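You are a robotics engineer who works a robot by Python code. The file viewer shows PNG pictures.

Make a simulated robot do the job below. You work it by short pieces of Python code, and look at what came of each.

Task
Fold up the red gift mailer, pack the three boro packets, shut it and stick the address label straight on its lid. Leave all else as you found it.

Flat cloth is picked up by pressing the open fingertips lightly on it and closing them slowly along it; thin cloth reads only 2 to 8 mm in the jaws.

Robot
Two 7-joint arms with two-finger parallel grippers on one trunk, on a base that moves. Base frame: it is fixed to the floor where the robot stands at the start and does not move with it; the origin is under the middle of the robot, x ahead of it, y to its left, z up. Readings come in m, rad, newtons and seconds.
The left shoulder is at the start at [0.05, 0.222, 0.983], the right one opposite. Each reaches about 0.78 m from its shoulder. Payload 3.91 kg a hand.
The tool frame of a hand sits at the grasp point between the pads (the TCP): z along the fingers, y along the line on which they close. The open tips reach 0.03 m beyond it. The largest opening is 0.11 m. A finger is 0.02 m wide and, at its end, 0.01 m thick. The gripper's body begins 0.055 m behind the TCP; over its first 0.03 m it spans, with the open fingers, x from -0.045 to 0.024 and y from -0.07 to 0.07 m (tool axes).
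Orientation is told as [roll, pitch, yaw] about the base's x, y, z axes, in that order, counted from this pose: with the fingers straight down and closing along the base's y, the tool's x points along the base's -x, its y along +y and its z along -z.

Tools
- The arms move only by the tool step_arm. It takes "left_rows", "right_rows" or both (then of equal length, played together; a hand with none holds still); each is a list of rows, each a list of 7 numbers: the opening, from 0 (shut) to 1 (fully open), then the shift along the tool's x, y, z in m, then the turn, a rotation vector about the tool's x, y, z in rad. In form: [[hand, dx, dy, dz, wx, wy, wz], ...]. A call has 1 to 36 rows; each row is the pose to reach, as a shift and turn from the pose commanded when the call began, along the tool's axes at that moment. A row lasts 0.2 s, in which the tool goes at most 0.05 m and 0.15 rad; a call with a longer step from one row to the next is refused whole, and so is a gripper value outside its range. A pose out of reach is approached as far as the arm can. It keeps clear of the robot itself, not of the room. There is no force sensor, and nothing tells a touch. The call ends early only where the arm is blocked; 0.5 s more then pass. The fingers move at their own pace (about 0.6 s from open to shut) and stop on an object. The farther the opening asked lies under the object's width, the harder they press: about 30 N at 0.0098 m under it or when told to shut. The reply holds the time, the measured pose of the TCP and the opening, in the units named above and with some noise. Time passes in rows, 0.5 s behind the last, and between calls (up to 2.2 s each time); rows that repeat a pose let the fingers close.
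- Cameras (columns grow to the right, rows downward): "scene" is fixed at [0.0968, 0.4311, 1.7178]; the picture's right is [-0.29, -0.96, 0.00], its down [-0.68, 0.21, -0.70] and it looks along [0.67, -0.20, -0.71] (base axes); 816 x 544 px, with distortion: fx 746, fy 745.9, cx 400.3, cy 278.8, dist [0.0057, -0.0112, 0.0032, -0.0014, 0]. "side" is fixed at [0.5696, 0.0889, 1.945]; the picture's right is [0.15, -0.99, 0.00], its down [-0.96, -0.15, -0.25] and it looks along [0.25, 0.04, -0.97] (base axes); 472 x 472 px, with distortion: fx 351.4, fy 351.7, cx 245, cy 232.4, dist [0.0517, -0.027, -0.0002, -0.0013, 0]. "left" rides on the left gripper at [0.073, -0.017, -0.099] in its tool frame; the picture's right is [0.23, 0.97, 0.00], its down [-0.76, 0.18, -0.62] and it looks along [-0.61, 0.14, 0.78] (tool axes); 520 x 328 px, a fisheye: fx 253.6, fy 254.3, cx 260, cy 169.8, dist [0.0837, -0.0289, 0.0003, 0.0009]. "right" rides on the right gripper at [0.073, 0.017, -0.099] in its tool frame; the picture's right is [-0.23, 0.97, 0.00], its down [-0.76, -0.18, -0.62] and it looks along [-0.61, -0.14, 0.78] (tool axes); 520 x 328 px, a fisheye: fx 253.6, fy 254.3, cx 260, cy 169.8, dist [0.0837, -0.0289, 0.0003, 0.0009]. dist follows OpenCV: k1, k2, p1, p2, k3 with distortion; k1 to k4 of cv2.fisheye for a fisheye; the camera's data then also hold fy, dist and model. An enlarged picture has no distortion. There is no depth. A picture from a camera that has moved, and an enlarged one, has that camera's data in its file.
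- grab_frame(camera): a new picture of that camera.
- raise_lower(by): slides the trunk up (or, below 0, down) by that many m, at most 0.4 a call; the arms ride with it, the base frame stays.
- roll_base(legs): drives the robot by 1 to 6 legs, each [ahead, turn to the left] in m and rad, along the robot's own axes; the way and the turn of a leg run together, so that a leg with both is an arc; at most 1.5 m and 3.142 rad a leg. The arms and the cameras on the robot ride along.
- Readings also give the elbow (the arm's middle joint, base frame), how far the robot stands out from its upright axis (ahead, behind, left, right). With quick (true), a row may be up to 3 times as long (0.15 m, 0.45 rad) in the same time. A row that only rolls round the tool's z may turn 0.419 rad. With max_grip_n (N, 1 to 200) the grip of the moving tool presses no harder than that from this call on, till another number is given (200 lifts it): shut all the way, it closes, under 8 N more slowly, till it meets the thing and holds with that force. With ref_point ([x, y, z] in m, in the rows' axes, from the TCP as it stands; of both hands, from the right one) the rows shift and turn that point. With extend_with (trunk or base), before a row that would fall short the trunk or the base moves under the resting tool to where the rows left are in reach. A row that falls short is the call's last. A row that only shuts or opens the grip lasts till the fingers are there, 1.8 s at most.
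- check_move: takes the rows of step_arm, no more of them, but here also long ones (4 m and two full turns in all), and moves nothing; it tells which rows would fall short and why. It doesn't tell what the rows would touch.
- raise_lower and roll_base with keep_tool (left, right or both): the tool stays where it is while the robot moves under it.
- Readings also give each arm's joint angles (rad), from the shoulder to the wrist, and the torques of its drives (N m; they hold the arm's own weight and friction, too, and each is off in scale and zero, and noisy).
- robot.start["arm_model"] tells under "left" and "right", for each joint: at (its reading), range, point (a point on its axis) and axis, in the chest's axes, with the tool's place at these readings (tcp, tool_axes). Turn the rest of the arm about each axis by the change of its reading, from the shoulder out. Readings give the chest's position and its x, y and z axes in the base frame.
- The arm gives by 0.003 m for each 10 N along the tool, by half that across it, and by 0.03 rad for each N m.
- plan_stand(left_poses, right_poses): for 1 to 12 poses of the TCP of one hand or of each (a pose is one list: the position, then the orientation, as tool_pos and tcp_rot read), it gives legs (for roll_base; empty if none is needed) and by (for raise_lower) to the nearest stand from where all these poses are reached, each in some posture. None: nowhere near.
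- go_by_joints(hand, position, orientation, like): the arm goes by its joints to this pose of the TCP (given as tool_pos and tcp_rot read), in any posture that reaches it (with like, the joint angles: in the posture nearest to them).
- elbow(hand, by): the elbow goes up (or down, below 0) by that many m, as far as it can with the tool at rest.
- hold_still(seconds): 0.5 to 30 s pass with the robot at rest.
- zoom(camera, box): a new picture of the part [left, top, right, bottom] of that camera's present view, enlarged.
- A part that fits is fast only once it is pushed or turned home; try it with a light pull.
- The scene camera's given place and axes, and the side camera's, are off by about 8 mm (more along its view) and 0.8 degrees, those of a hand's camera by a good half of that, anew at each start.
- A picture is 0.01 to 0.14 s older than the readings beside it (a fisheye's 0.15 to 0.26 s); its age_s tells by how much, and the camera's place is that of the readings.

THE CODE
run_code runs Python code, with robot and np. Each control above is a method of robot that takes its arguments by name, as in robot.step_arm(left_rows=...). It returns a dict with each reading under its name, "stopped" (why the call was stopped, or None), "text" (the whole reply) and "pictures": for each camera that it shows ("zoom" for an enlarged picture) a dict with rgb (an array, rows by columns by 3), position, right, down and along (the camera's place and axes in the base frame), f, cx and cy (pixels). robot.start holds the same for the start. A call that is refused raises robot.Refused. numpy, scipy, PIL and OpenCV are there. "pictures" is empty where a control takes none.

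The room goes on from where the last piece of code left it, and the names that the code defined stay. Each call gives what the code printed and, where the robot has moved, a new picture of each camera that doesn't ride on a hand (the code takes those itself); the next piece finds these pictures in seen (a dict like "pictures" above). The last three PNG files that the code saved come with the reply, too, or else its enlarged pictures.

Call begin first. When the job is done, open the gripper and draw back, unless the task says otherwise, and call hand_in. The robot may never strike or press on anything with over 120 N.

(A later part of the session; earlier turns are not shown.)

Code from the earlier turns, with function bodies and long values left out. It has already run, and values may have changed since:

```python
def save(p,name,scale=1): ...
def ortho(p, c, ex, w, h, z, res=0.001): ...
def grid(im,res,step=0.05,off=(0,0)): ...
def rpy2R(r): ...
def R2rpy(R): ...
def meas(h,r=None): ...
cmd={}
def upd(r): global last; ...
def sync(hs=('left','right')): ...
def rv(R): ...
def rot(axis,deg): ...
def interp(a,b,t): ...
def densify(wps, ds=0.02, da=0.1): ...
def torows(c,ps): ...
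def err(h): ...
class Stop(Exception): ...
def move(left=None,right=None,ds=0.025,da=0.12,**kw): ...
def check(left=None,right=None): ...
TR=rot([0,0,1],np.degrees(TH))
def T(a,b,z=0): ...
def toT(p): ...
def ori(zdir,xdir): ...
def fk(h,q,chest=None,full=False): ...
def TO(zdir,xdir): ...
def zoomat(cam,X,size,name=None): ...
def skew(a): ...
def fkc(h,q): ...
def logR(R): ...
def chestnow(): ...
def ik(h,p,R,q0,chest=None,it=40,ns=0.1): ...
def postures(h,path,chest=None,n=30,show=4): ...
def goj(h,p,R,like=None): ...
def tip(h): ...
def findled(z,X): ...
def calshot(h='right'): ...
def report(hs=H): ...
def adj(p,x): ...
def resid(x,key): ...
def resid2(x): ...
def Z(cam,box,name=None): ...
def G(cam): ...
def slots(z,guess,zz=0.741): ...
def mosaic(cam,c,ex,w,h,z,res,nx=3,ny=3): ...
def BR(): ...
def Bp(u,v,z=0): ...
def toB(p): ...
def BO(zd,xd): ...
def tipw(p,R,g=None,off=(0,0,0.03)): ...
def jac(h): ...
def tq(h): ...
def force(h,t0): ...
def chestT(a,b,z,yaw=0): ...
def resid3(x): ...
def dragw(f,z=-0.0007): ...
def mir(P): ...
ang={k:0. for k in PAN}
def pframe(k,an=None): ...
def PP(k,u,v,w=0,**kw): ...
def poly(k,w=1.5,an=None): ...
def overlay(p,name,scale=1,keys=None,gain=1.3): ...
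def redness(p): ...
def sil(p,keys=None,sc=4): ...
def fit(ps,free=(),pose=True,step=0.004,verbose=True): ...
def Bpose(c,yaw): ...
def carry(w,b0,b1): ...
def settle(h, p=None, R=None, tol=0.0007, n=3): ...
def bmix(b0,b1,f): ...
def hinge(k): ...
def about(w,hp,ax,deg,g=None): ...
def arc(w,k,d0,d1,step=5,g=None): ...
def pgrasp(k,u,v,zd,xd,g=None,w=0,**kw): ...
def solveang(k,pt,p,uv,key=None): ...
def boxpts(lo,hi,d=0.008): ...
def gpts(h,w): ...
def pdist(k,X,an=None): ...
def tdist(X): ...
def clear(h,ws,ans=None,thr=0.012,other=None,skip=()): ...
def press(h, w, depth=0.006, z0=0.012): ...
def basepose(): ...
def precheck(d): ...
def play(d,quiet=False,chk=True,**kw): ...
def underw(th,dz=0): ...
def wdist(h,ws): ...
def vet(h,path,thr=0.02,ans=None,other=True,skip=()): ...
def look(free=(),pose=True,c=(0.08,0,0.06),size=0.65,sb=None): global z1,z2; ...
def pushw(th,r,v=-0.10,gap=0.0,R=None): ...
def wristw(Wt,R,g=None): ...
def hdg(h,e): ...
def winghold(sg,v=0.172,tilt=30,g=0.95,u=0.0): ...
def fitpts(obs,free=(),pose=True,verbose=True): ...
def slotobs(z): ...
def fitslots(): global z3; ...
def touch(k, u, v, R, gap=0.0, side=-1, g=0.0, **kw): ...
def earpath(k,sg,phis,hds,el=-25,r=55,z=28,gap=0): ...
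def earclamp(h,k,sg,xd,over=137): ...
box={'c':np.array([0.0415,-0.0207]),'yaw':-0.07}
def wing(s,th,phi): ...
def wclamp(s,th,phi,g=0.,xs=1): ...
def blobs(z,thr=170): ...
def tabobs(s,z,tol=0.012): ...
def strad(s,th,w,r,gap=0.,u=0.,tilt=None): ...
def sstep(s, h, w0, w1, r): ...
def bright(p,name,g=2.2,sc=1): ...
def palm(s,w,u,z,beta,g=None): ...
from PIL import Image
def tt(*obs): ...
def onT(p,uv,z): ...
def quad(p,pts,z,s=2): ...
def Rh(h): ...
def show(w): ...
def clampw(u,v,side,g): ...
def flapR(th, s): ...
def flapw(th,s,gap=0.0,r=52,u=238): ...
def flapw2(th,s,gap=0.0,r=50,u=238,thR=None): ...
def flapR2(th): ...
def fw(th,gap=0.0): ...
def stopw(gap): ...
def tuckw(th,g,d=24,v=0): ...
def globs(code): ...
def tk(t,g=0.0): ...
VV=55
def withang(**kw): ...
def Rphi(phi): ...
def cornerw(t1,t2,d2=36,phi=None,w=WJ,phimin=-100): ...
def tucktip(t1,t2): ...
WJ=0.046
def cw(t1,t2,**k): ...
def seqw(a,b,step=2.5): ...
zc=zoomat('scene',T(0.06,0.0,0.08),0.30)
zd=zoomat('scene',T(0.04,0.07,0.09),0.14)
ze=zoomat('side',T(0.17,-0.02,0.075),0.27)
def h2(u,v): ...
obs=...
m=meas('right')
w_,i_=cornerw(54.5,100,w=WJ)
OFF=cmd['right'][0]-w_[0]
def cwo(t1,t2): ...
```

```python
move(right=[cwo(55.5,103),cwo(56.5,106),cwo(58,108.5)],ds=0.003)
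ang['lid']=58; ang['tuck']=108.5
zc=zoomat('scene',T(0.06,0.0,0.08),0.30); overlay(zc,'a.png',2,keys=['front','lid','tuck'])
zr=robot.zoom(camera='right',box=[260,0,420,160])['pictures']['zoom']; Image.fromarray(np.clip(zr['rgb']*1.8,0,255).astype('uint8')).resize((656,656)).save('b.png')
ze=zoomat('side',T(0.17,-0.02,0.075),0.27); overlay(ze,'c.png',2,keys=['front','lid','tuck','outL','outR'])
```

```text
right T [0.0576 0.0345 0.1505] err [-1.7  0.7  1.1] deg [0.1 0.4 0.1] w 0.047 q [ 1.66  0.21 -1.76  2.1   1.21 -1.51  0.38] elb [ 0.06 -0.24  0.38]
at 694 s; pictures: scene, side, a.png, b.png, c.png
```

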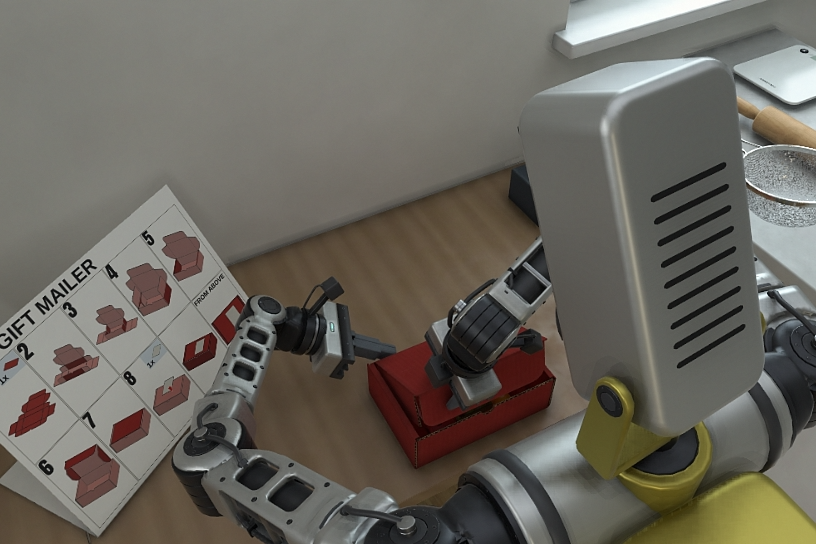

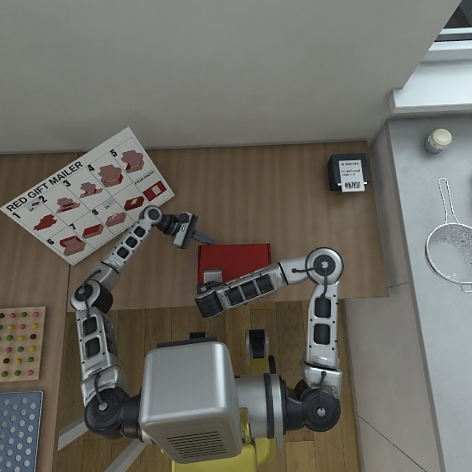

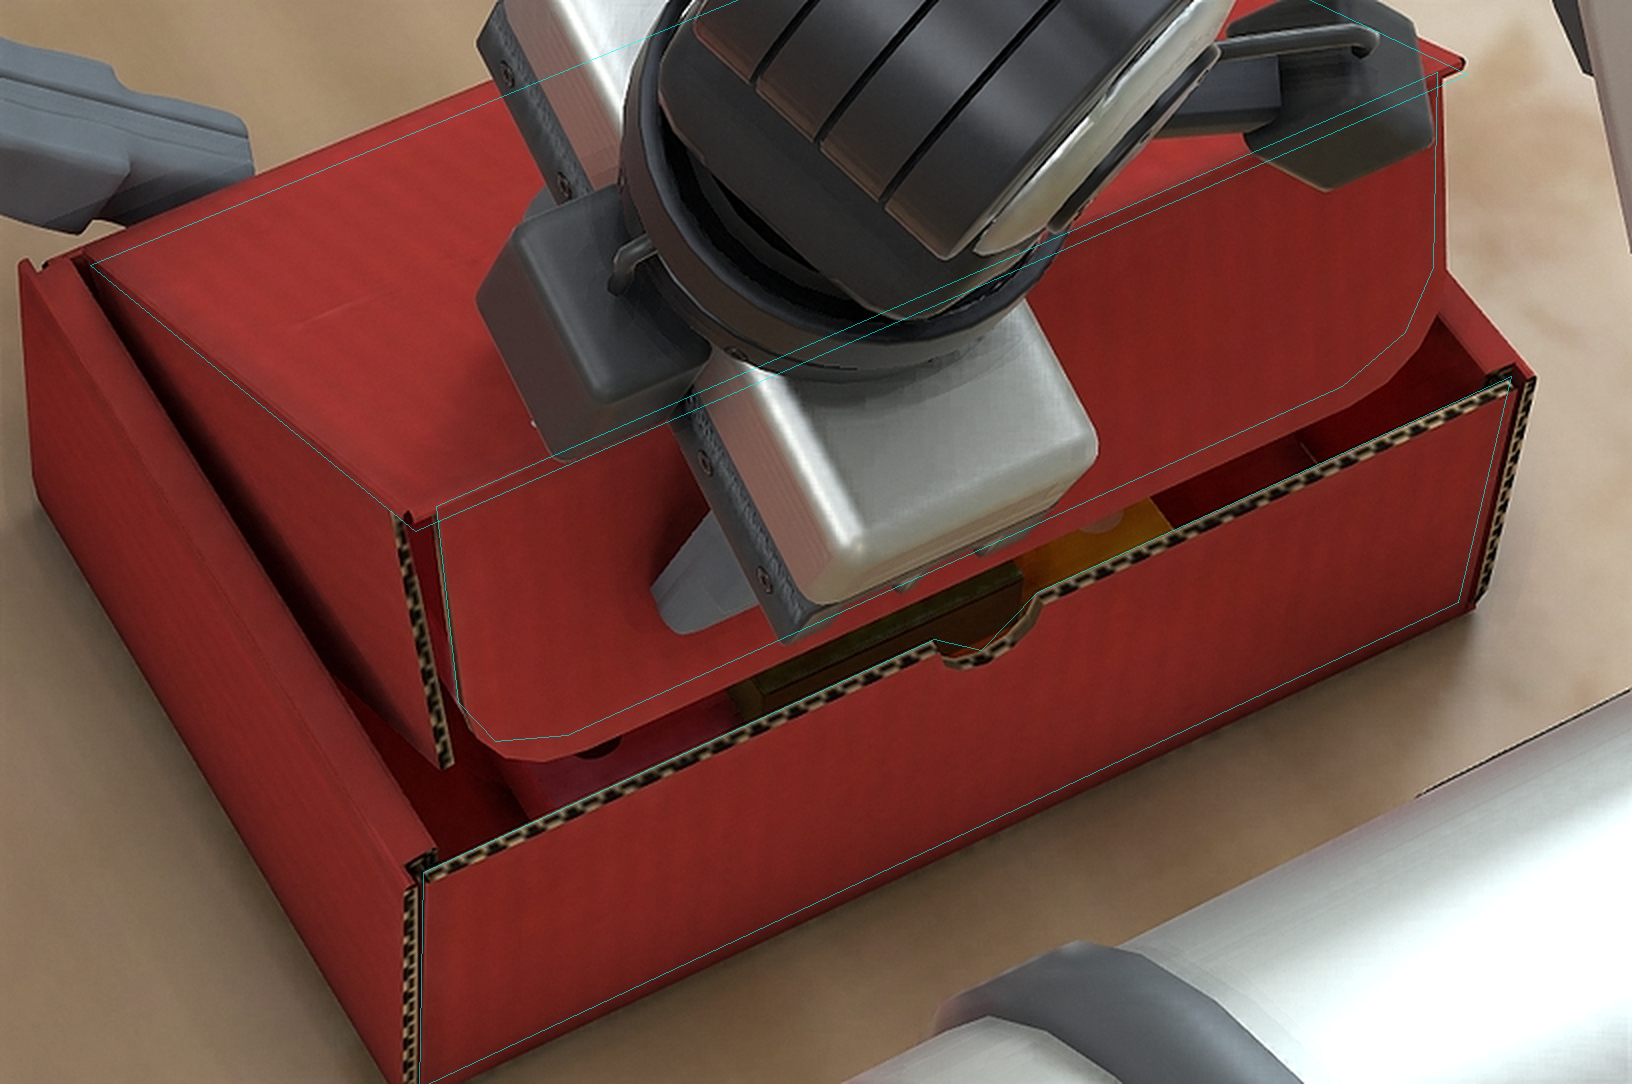

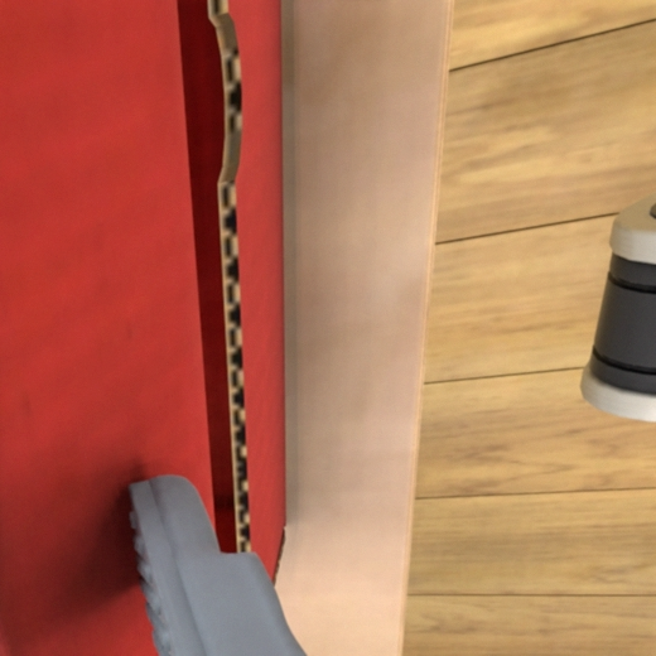

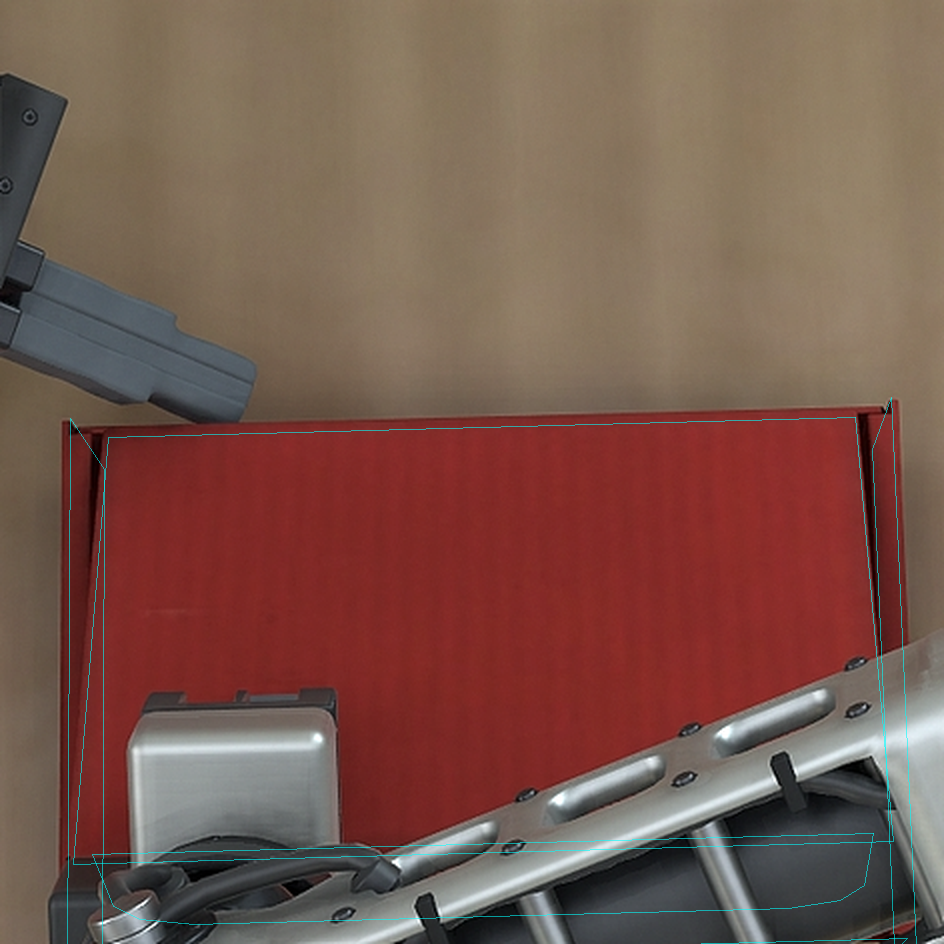

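```python
move(right=[cwo(60,108.5),cwo(62,108.5),cwo(64,108),cwo(66,106.5),cwo(67.5,105.5)],ds=0.003)
ang['lid']=67.5; ang['tuck']=105
zc=zoomat('scene',T(0.06,0.0,0.08),0.30); overlay(zc,'a.png',2,keys=['front','lid','tuck'])
zr=robot.zoom(camera='right',box=[260,0,420,160])['pictures']['zoom']; Image.fromarray(np.clip(zr['rgb']*1.8,0,255).astype('uint8')).resize((656,656)).save('b.png')
```

```text
right T [0.046  0.0355 0.1271] err [-0.3  1.5 -0.4] deg [0.1 0.2 0.1] w 0.0468 q [ 1.63  0.13 -1.89  2.19  0.96 -1.58  0.58] elb [ 0.06 -0.22  0.37]
at 696 s; pictures: scene, side, a.png, b.png
```

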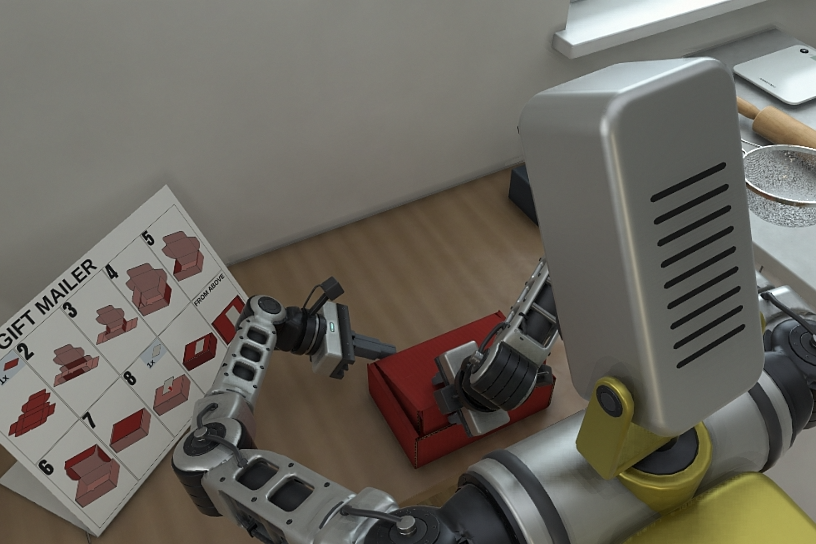

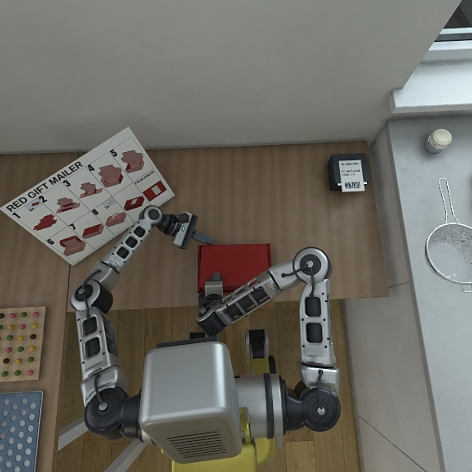

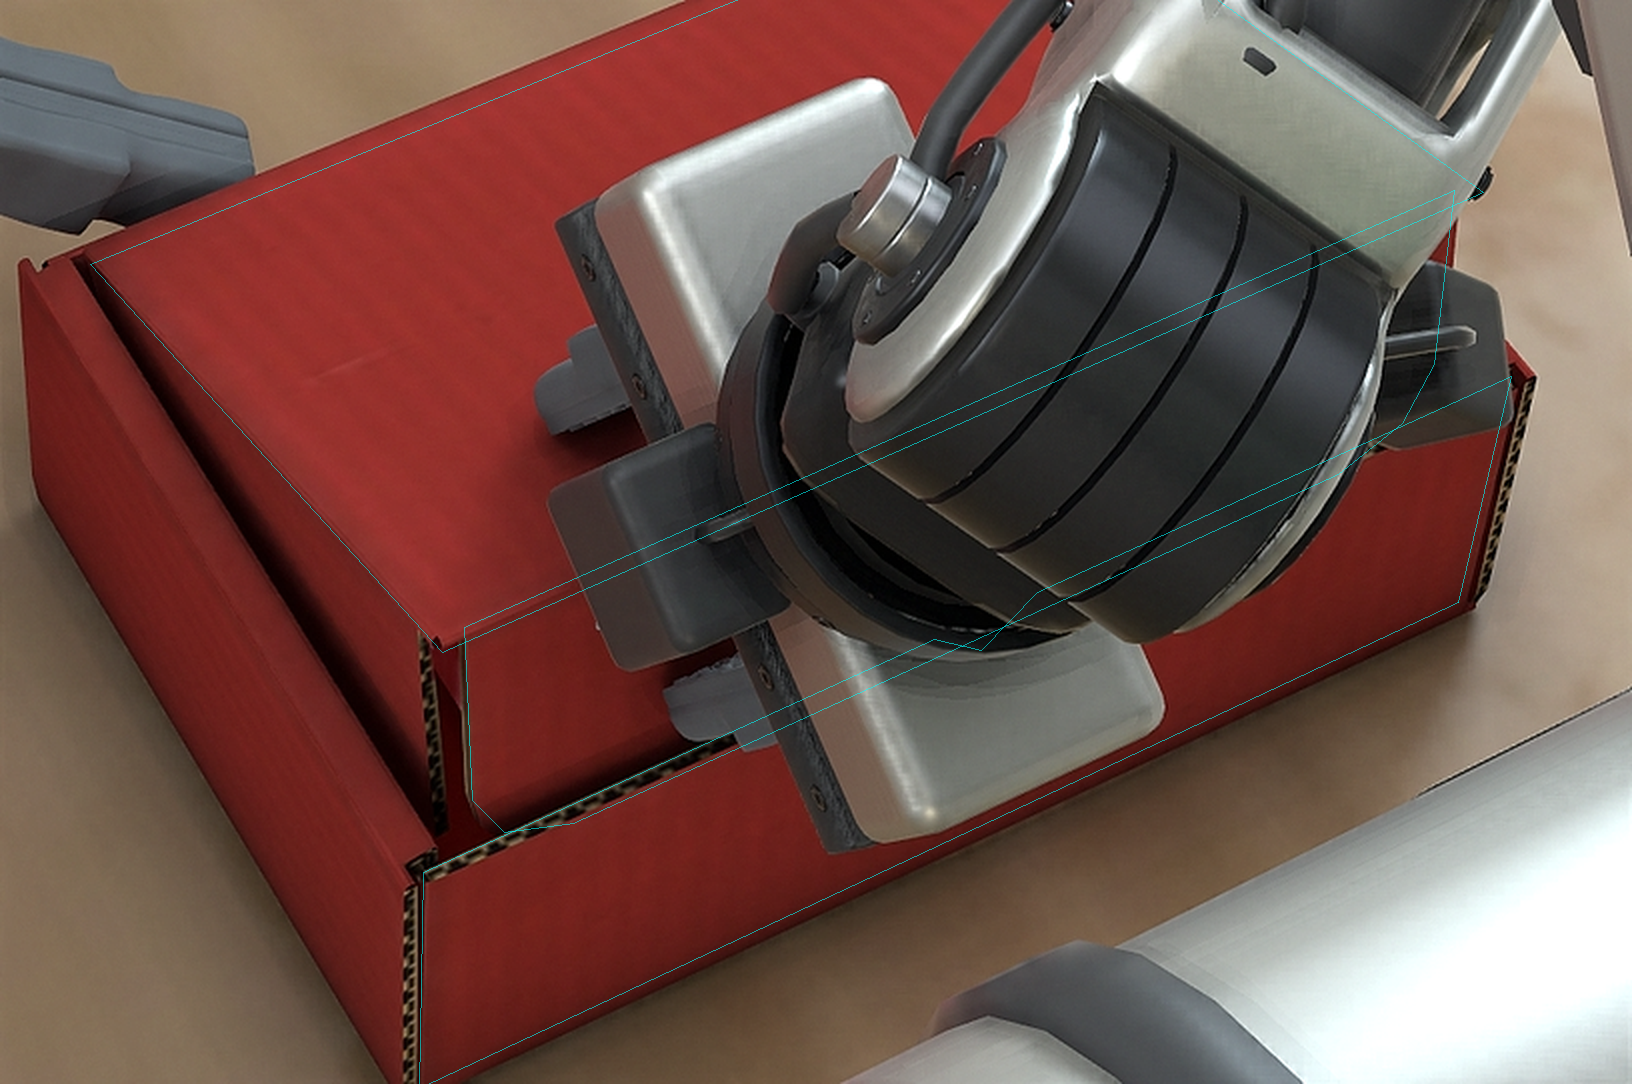

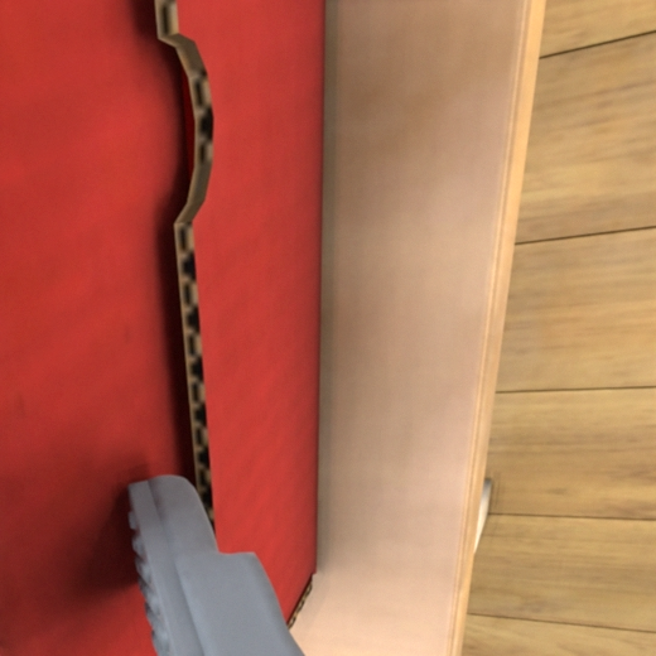

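```python
def upw(t1,phi,d1=36,v=VV,dz=0):
    with withang(lid=t1): P=PP('lid',298-d1,v,-1.4)
    R=Rphi(phi); return (P-0.03*R[:,2]+WJ/2*R[:,1]+np.array([0,0,dz]),R,WJ/0.11)
w_=upw(67.5,-57.5); print((cmd['right'][0]-w_[0])@TR*1000)
seq=[upw(68,-62),upw(69,-70),upw(70.5,-78),upw(72,-85),upw(74,-90),upw(78,-92),upw(82,-92),upw(86,-92)]
move(right=seq,ds=0.005,da=0.08)
ang['lid']=86; ang['tuck']=92
zc=zoomat('scene',T(0.08,0.0,0.07),0.34); overlay(zc,'a.png',2,keys=['front','lid'])
gr=G('right'); save(gr,'h.png',2)
```

```text
[2.1897 0.007  0.3769]
right T [0.0471 0.0346 0.1087] err [-3.3  0.7 -0.8] deg [ 0.2 -0.2  0.3] w 0.0462 q [ 1.52  0.25 -1.73  1.88  1.5  -1.42  0.08] elb [ 0.05 -0.25  0.34]
at 700 s; pictures: scene, side, a.png, h.png
```

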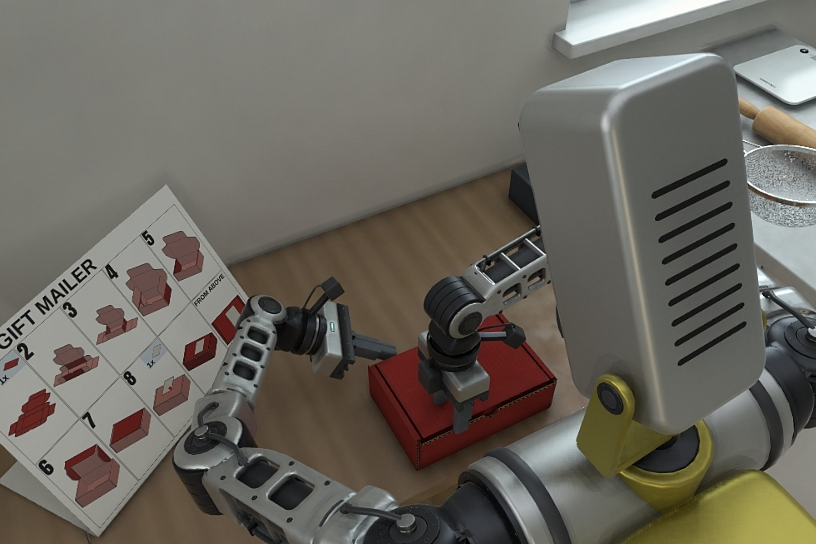

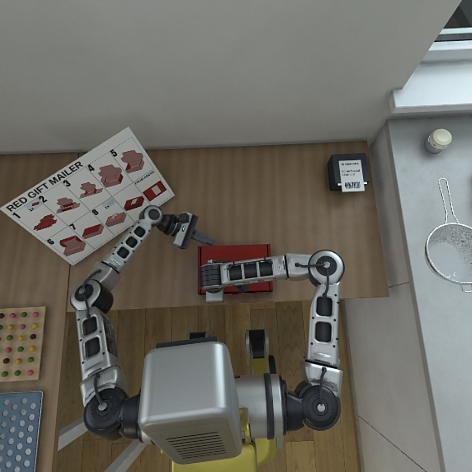

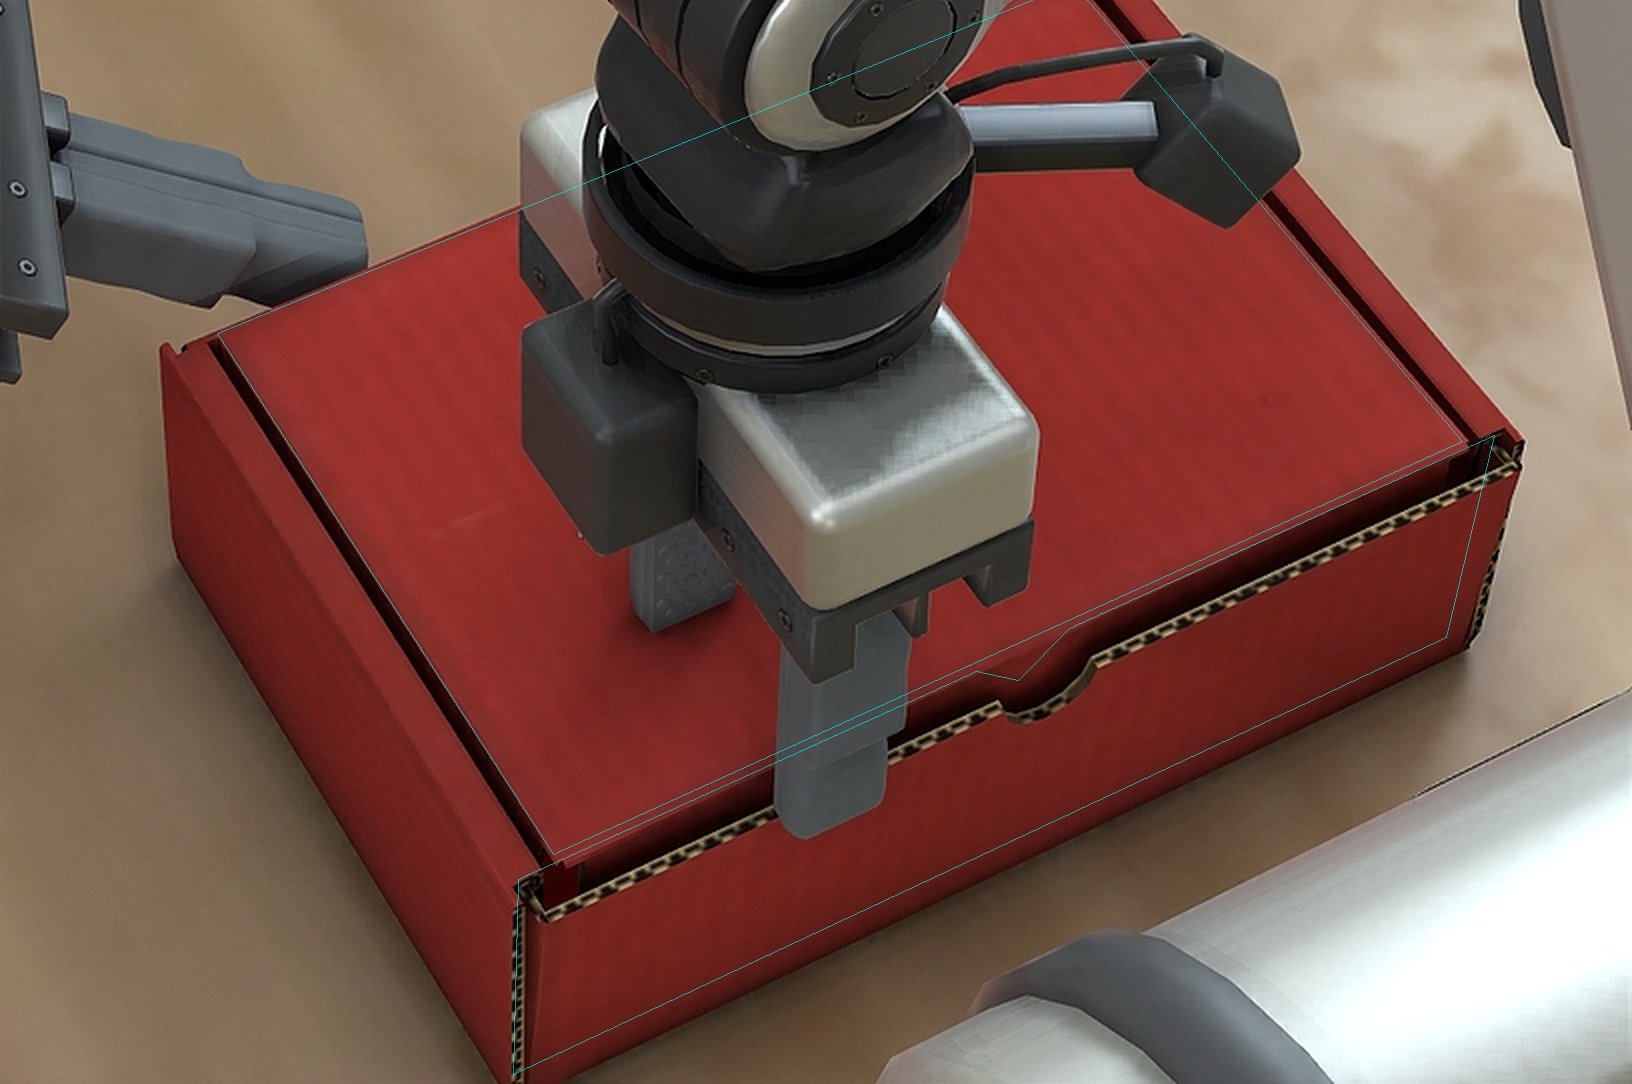

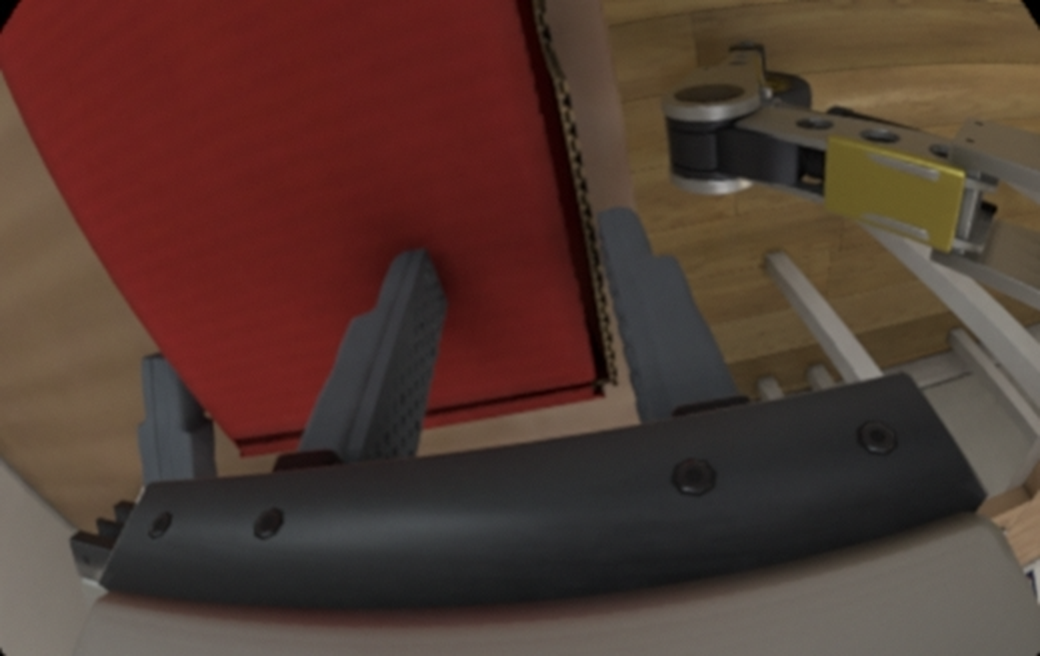

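```python
def upw2(t1,phi,w,d1=36,v=VV,dz=0):
    with withang(lid=t1): P=PP('lid',298-d1,v,-1.4)
    R=Rphi(phi); return (P-0.03*R[:,2]+w/2*R[:,1]+np.array([0,0,dz]),R,w/0.11)
move(right=[upw2(86,-92,0.050),upw2(86,-92,0.054),upw2(86,-92,0.058)],ds=0.003)
t0_=tq('right')
move(right=[upw2(87,-92,0.058),upw2(88.3,-92,0.058)],ds=0.001)
r=robot.hold_still(seconds=0.5); upd(r)
m=meas('right'); print('upper tip',toB(m[0]+0.03*m[1][:,2]-0.029*m[1][:,1])*1000, force('right',t0_))
zc=zoomat('scene',T(0.08,0.0,0.07),0.34); bright(zc,'a.png',1.5,2)
```

```text
right T [0.0419 0.0347 0.1083] err [-2.5  0.7 -1.4] deg [ 0.2 -0.2  0.2] w 0.0584 q [ 1.52  0.25 -1.73  1.9   1.49 -1.42  0.09] elb [ 0.05 -0.25  0.34]
right T [0.0431 0.0351 0.104 ] err [-1.2  1.1 -1.2] deg [ 0.2 -0.2  0.3] w 0.0579 q [ 1.51  0.25 -1.74  1.9   1.48 -1.41  0.09] elb [ 0.05 -0.25  0.34]
upper tip [-40.1096  56.3586  72.9878] [-1.7268  1.4397  0.3257]
at 702 s; pictures: scene, side, a.png
```

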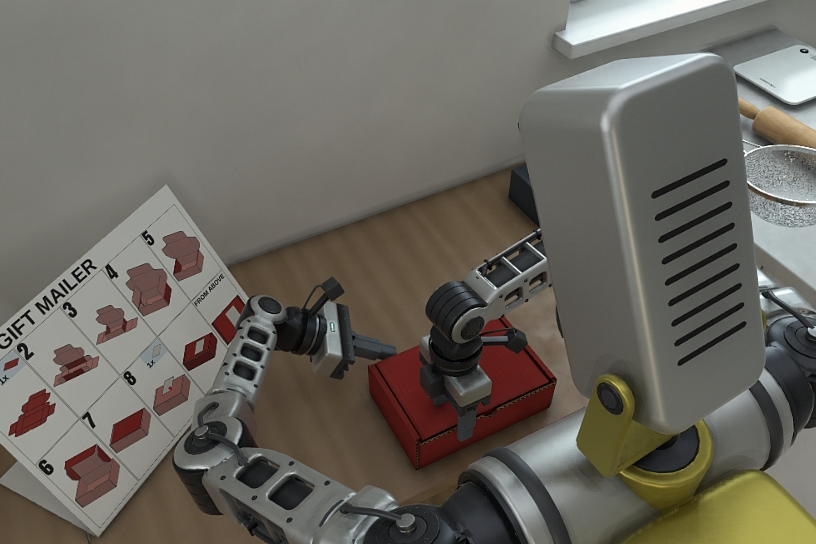

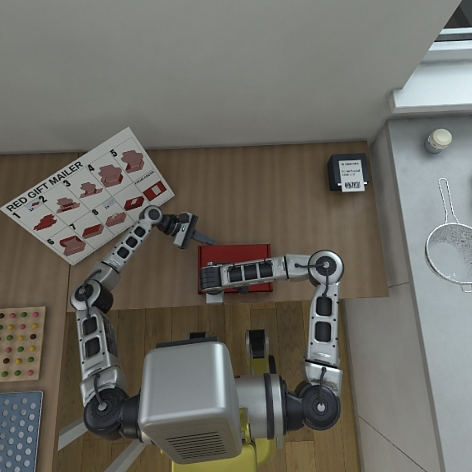

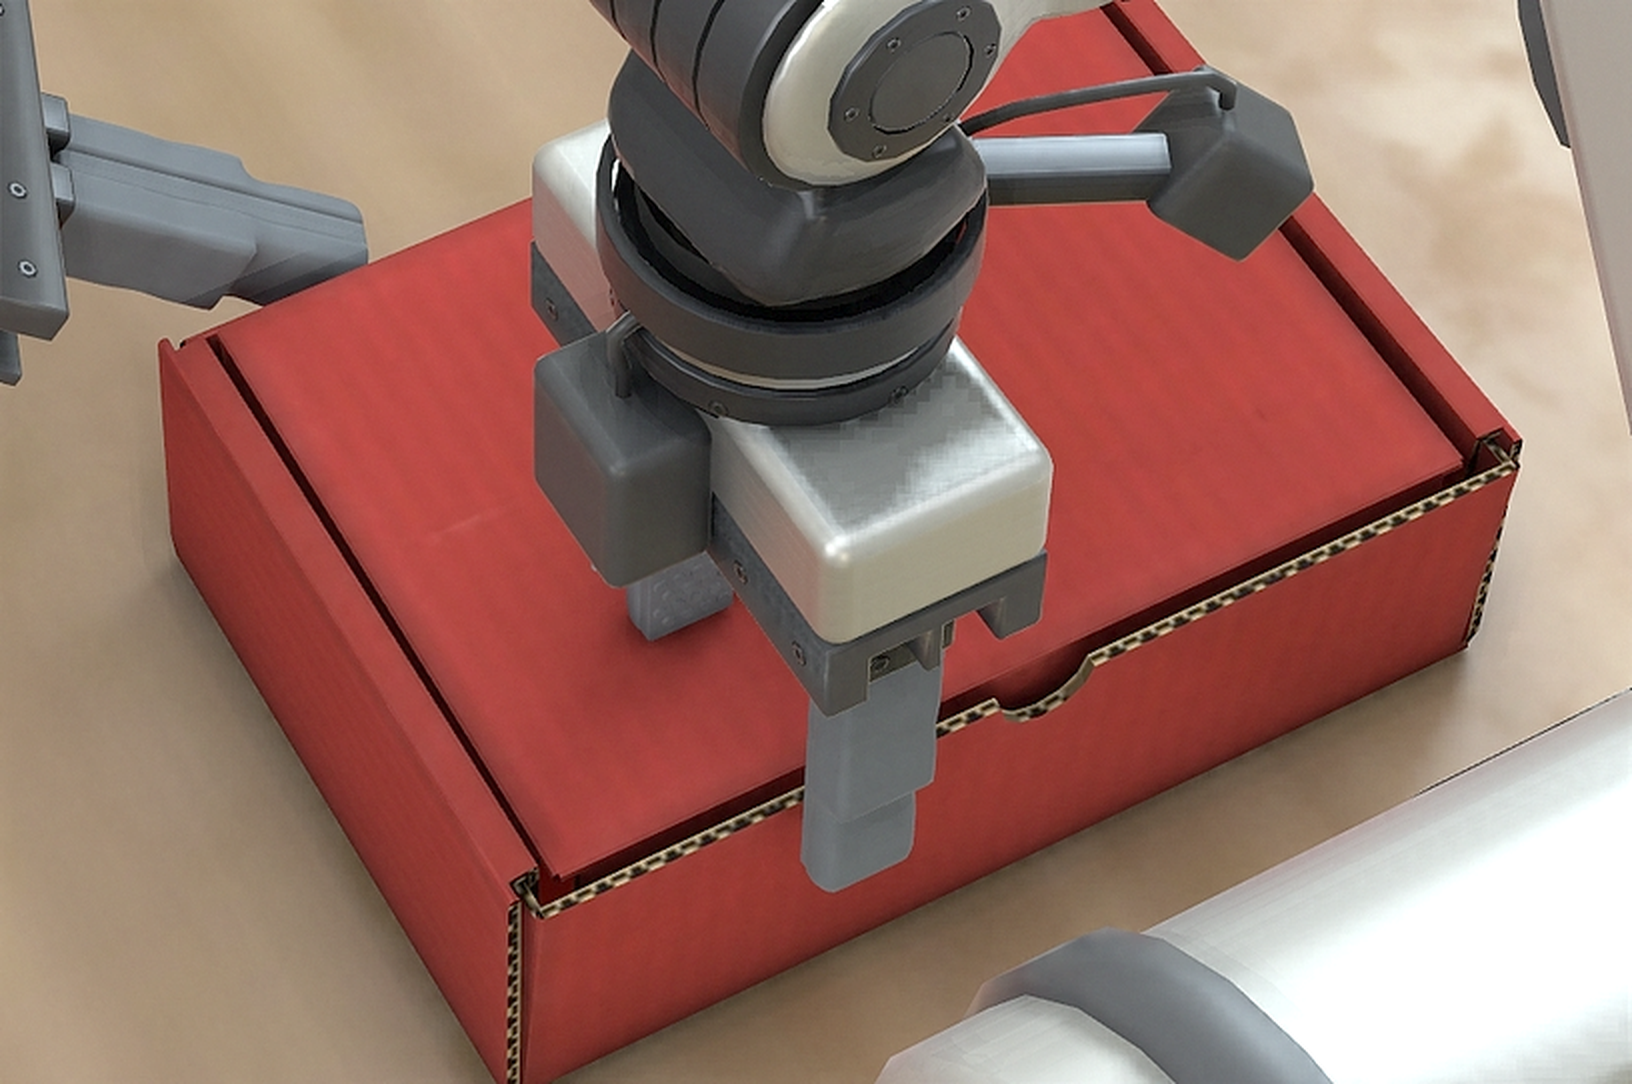

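```python
p=cmd['right'][0]; Rc=cmd['right'][1]
move(right=[(p+np.array([0,0,0.015]),Rc,0.058/0.11)],ds=0.003)
r=robot.hold_still(seconds=2); upd(r)
zc=zoomat('scene',T(0.08,0.0,0.07),0.34); bright(zc,'a.png',1.5,2)
gr=G('right'); save(gr,'h.png',2)
```

```text
right T [0.042  0.0342 0.1184] err [-2.3  0.2 -1.8] deg [ 0.2 -0.2  0.3] w 0.058 q [ 1.53  0.26 -1.71  1.91  1.52 -1.44  0.09] elb [ 0.05 -0.25  0.35]
at 706 s; pictures: scene, side, a.png, h.png
```

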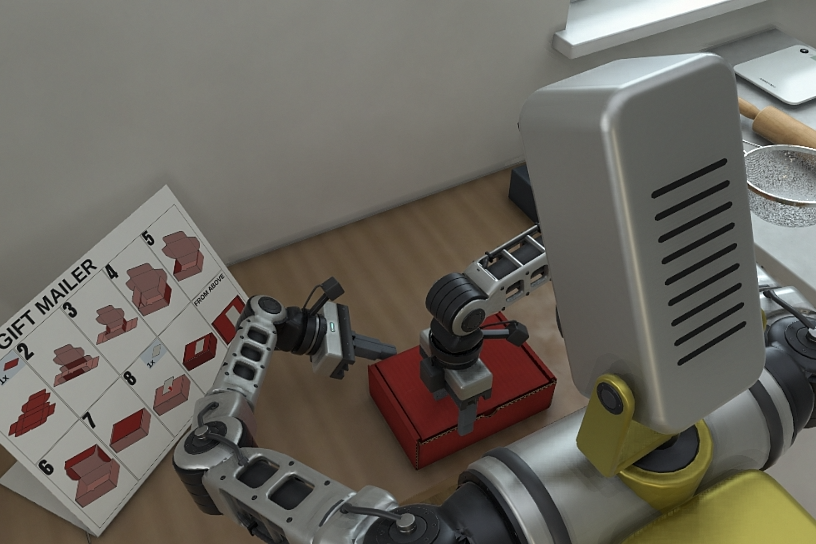

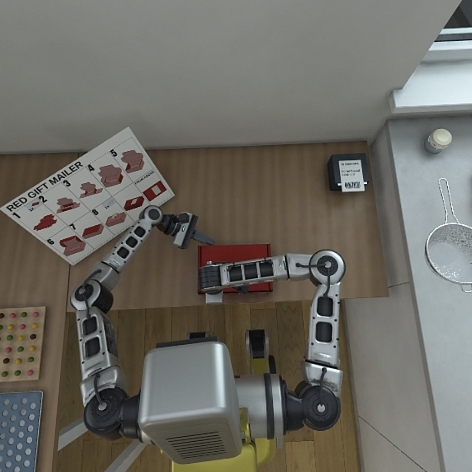

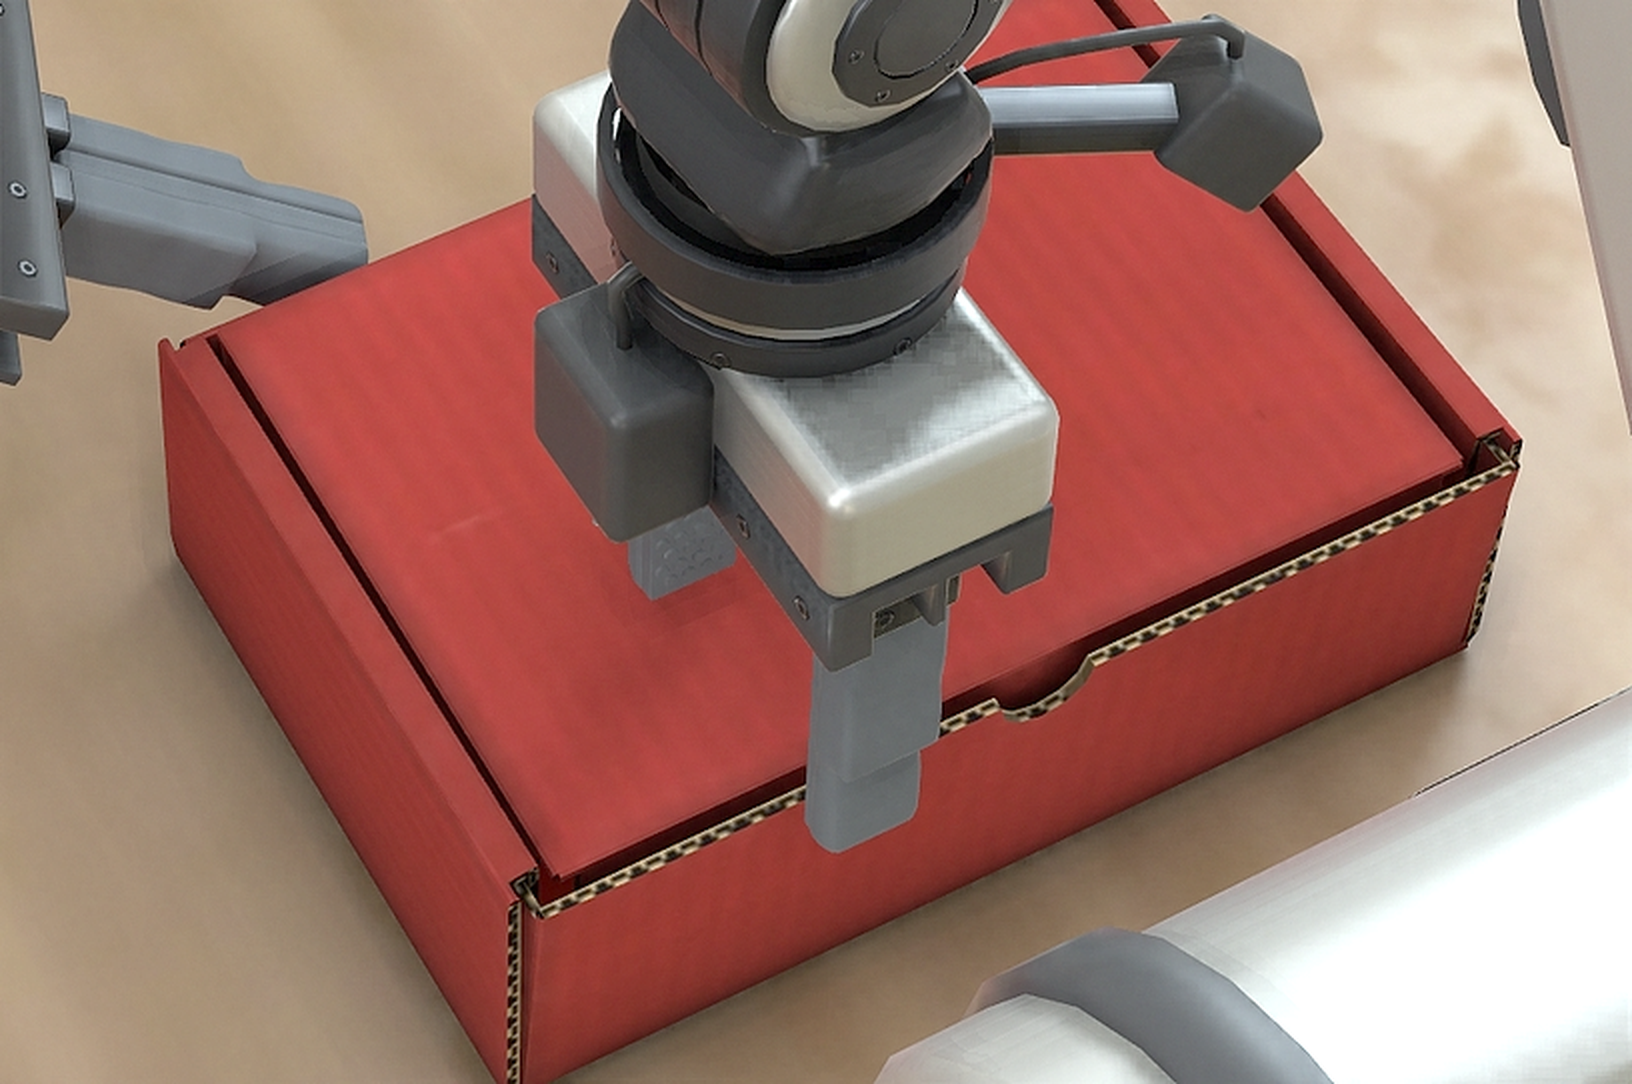

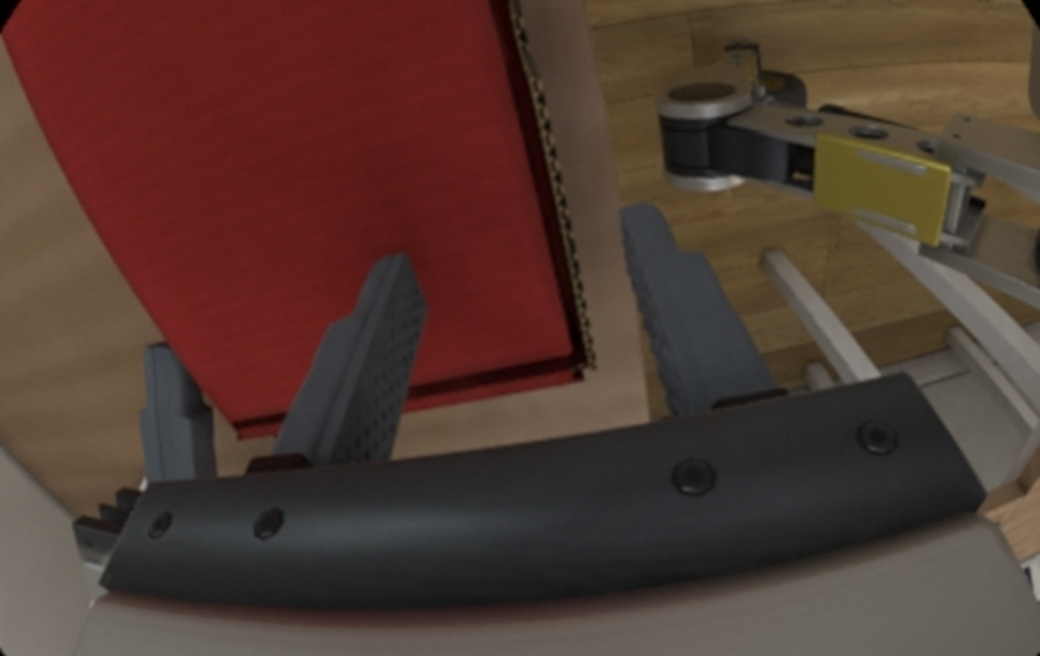

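```python
p=cmd['right'][0]
move(right=[(p+np.array([0,0,0.04]),Rc,0.3),(T(0.04,-0.24,0.17),Rh(-150),0.0)])
zt=zoomat('side',T(0.11,-0.02,0.075),0.27); bright(zt,'a.png',1.5,2)
zc=zoomat('scene',T(0.10,-0.01,0.05),0.36); bright(zc,'b.png',1.5,2)
```

```text
right T [ 0.0393 -0.2396  0.1697] err [-0.7  0.4 -0.3] deg [ 0.4 -0.   0.2] w 0.0 q [ 1.59  1.27 -1.6   2.28  1.57 -1.55  0.48] elb [-0.13 -0.47  0.36]
at 709 s; pictures: scene, side, a.png, b.png
```

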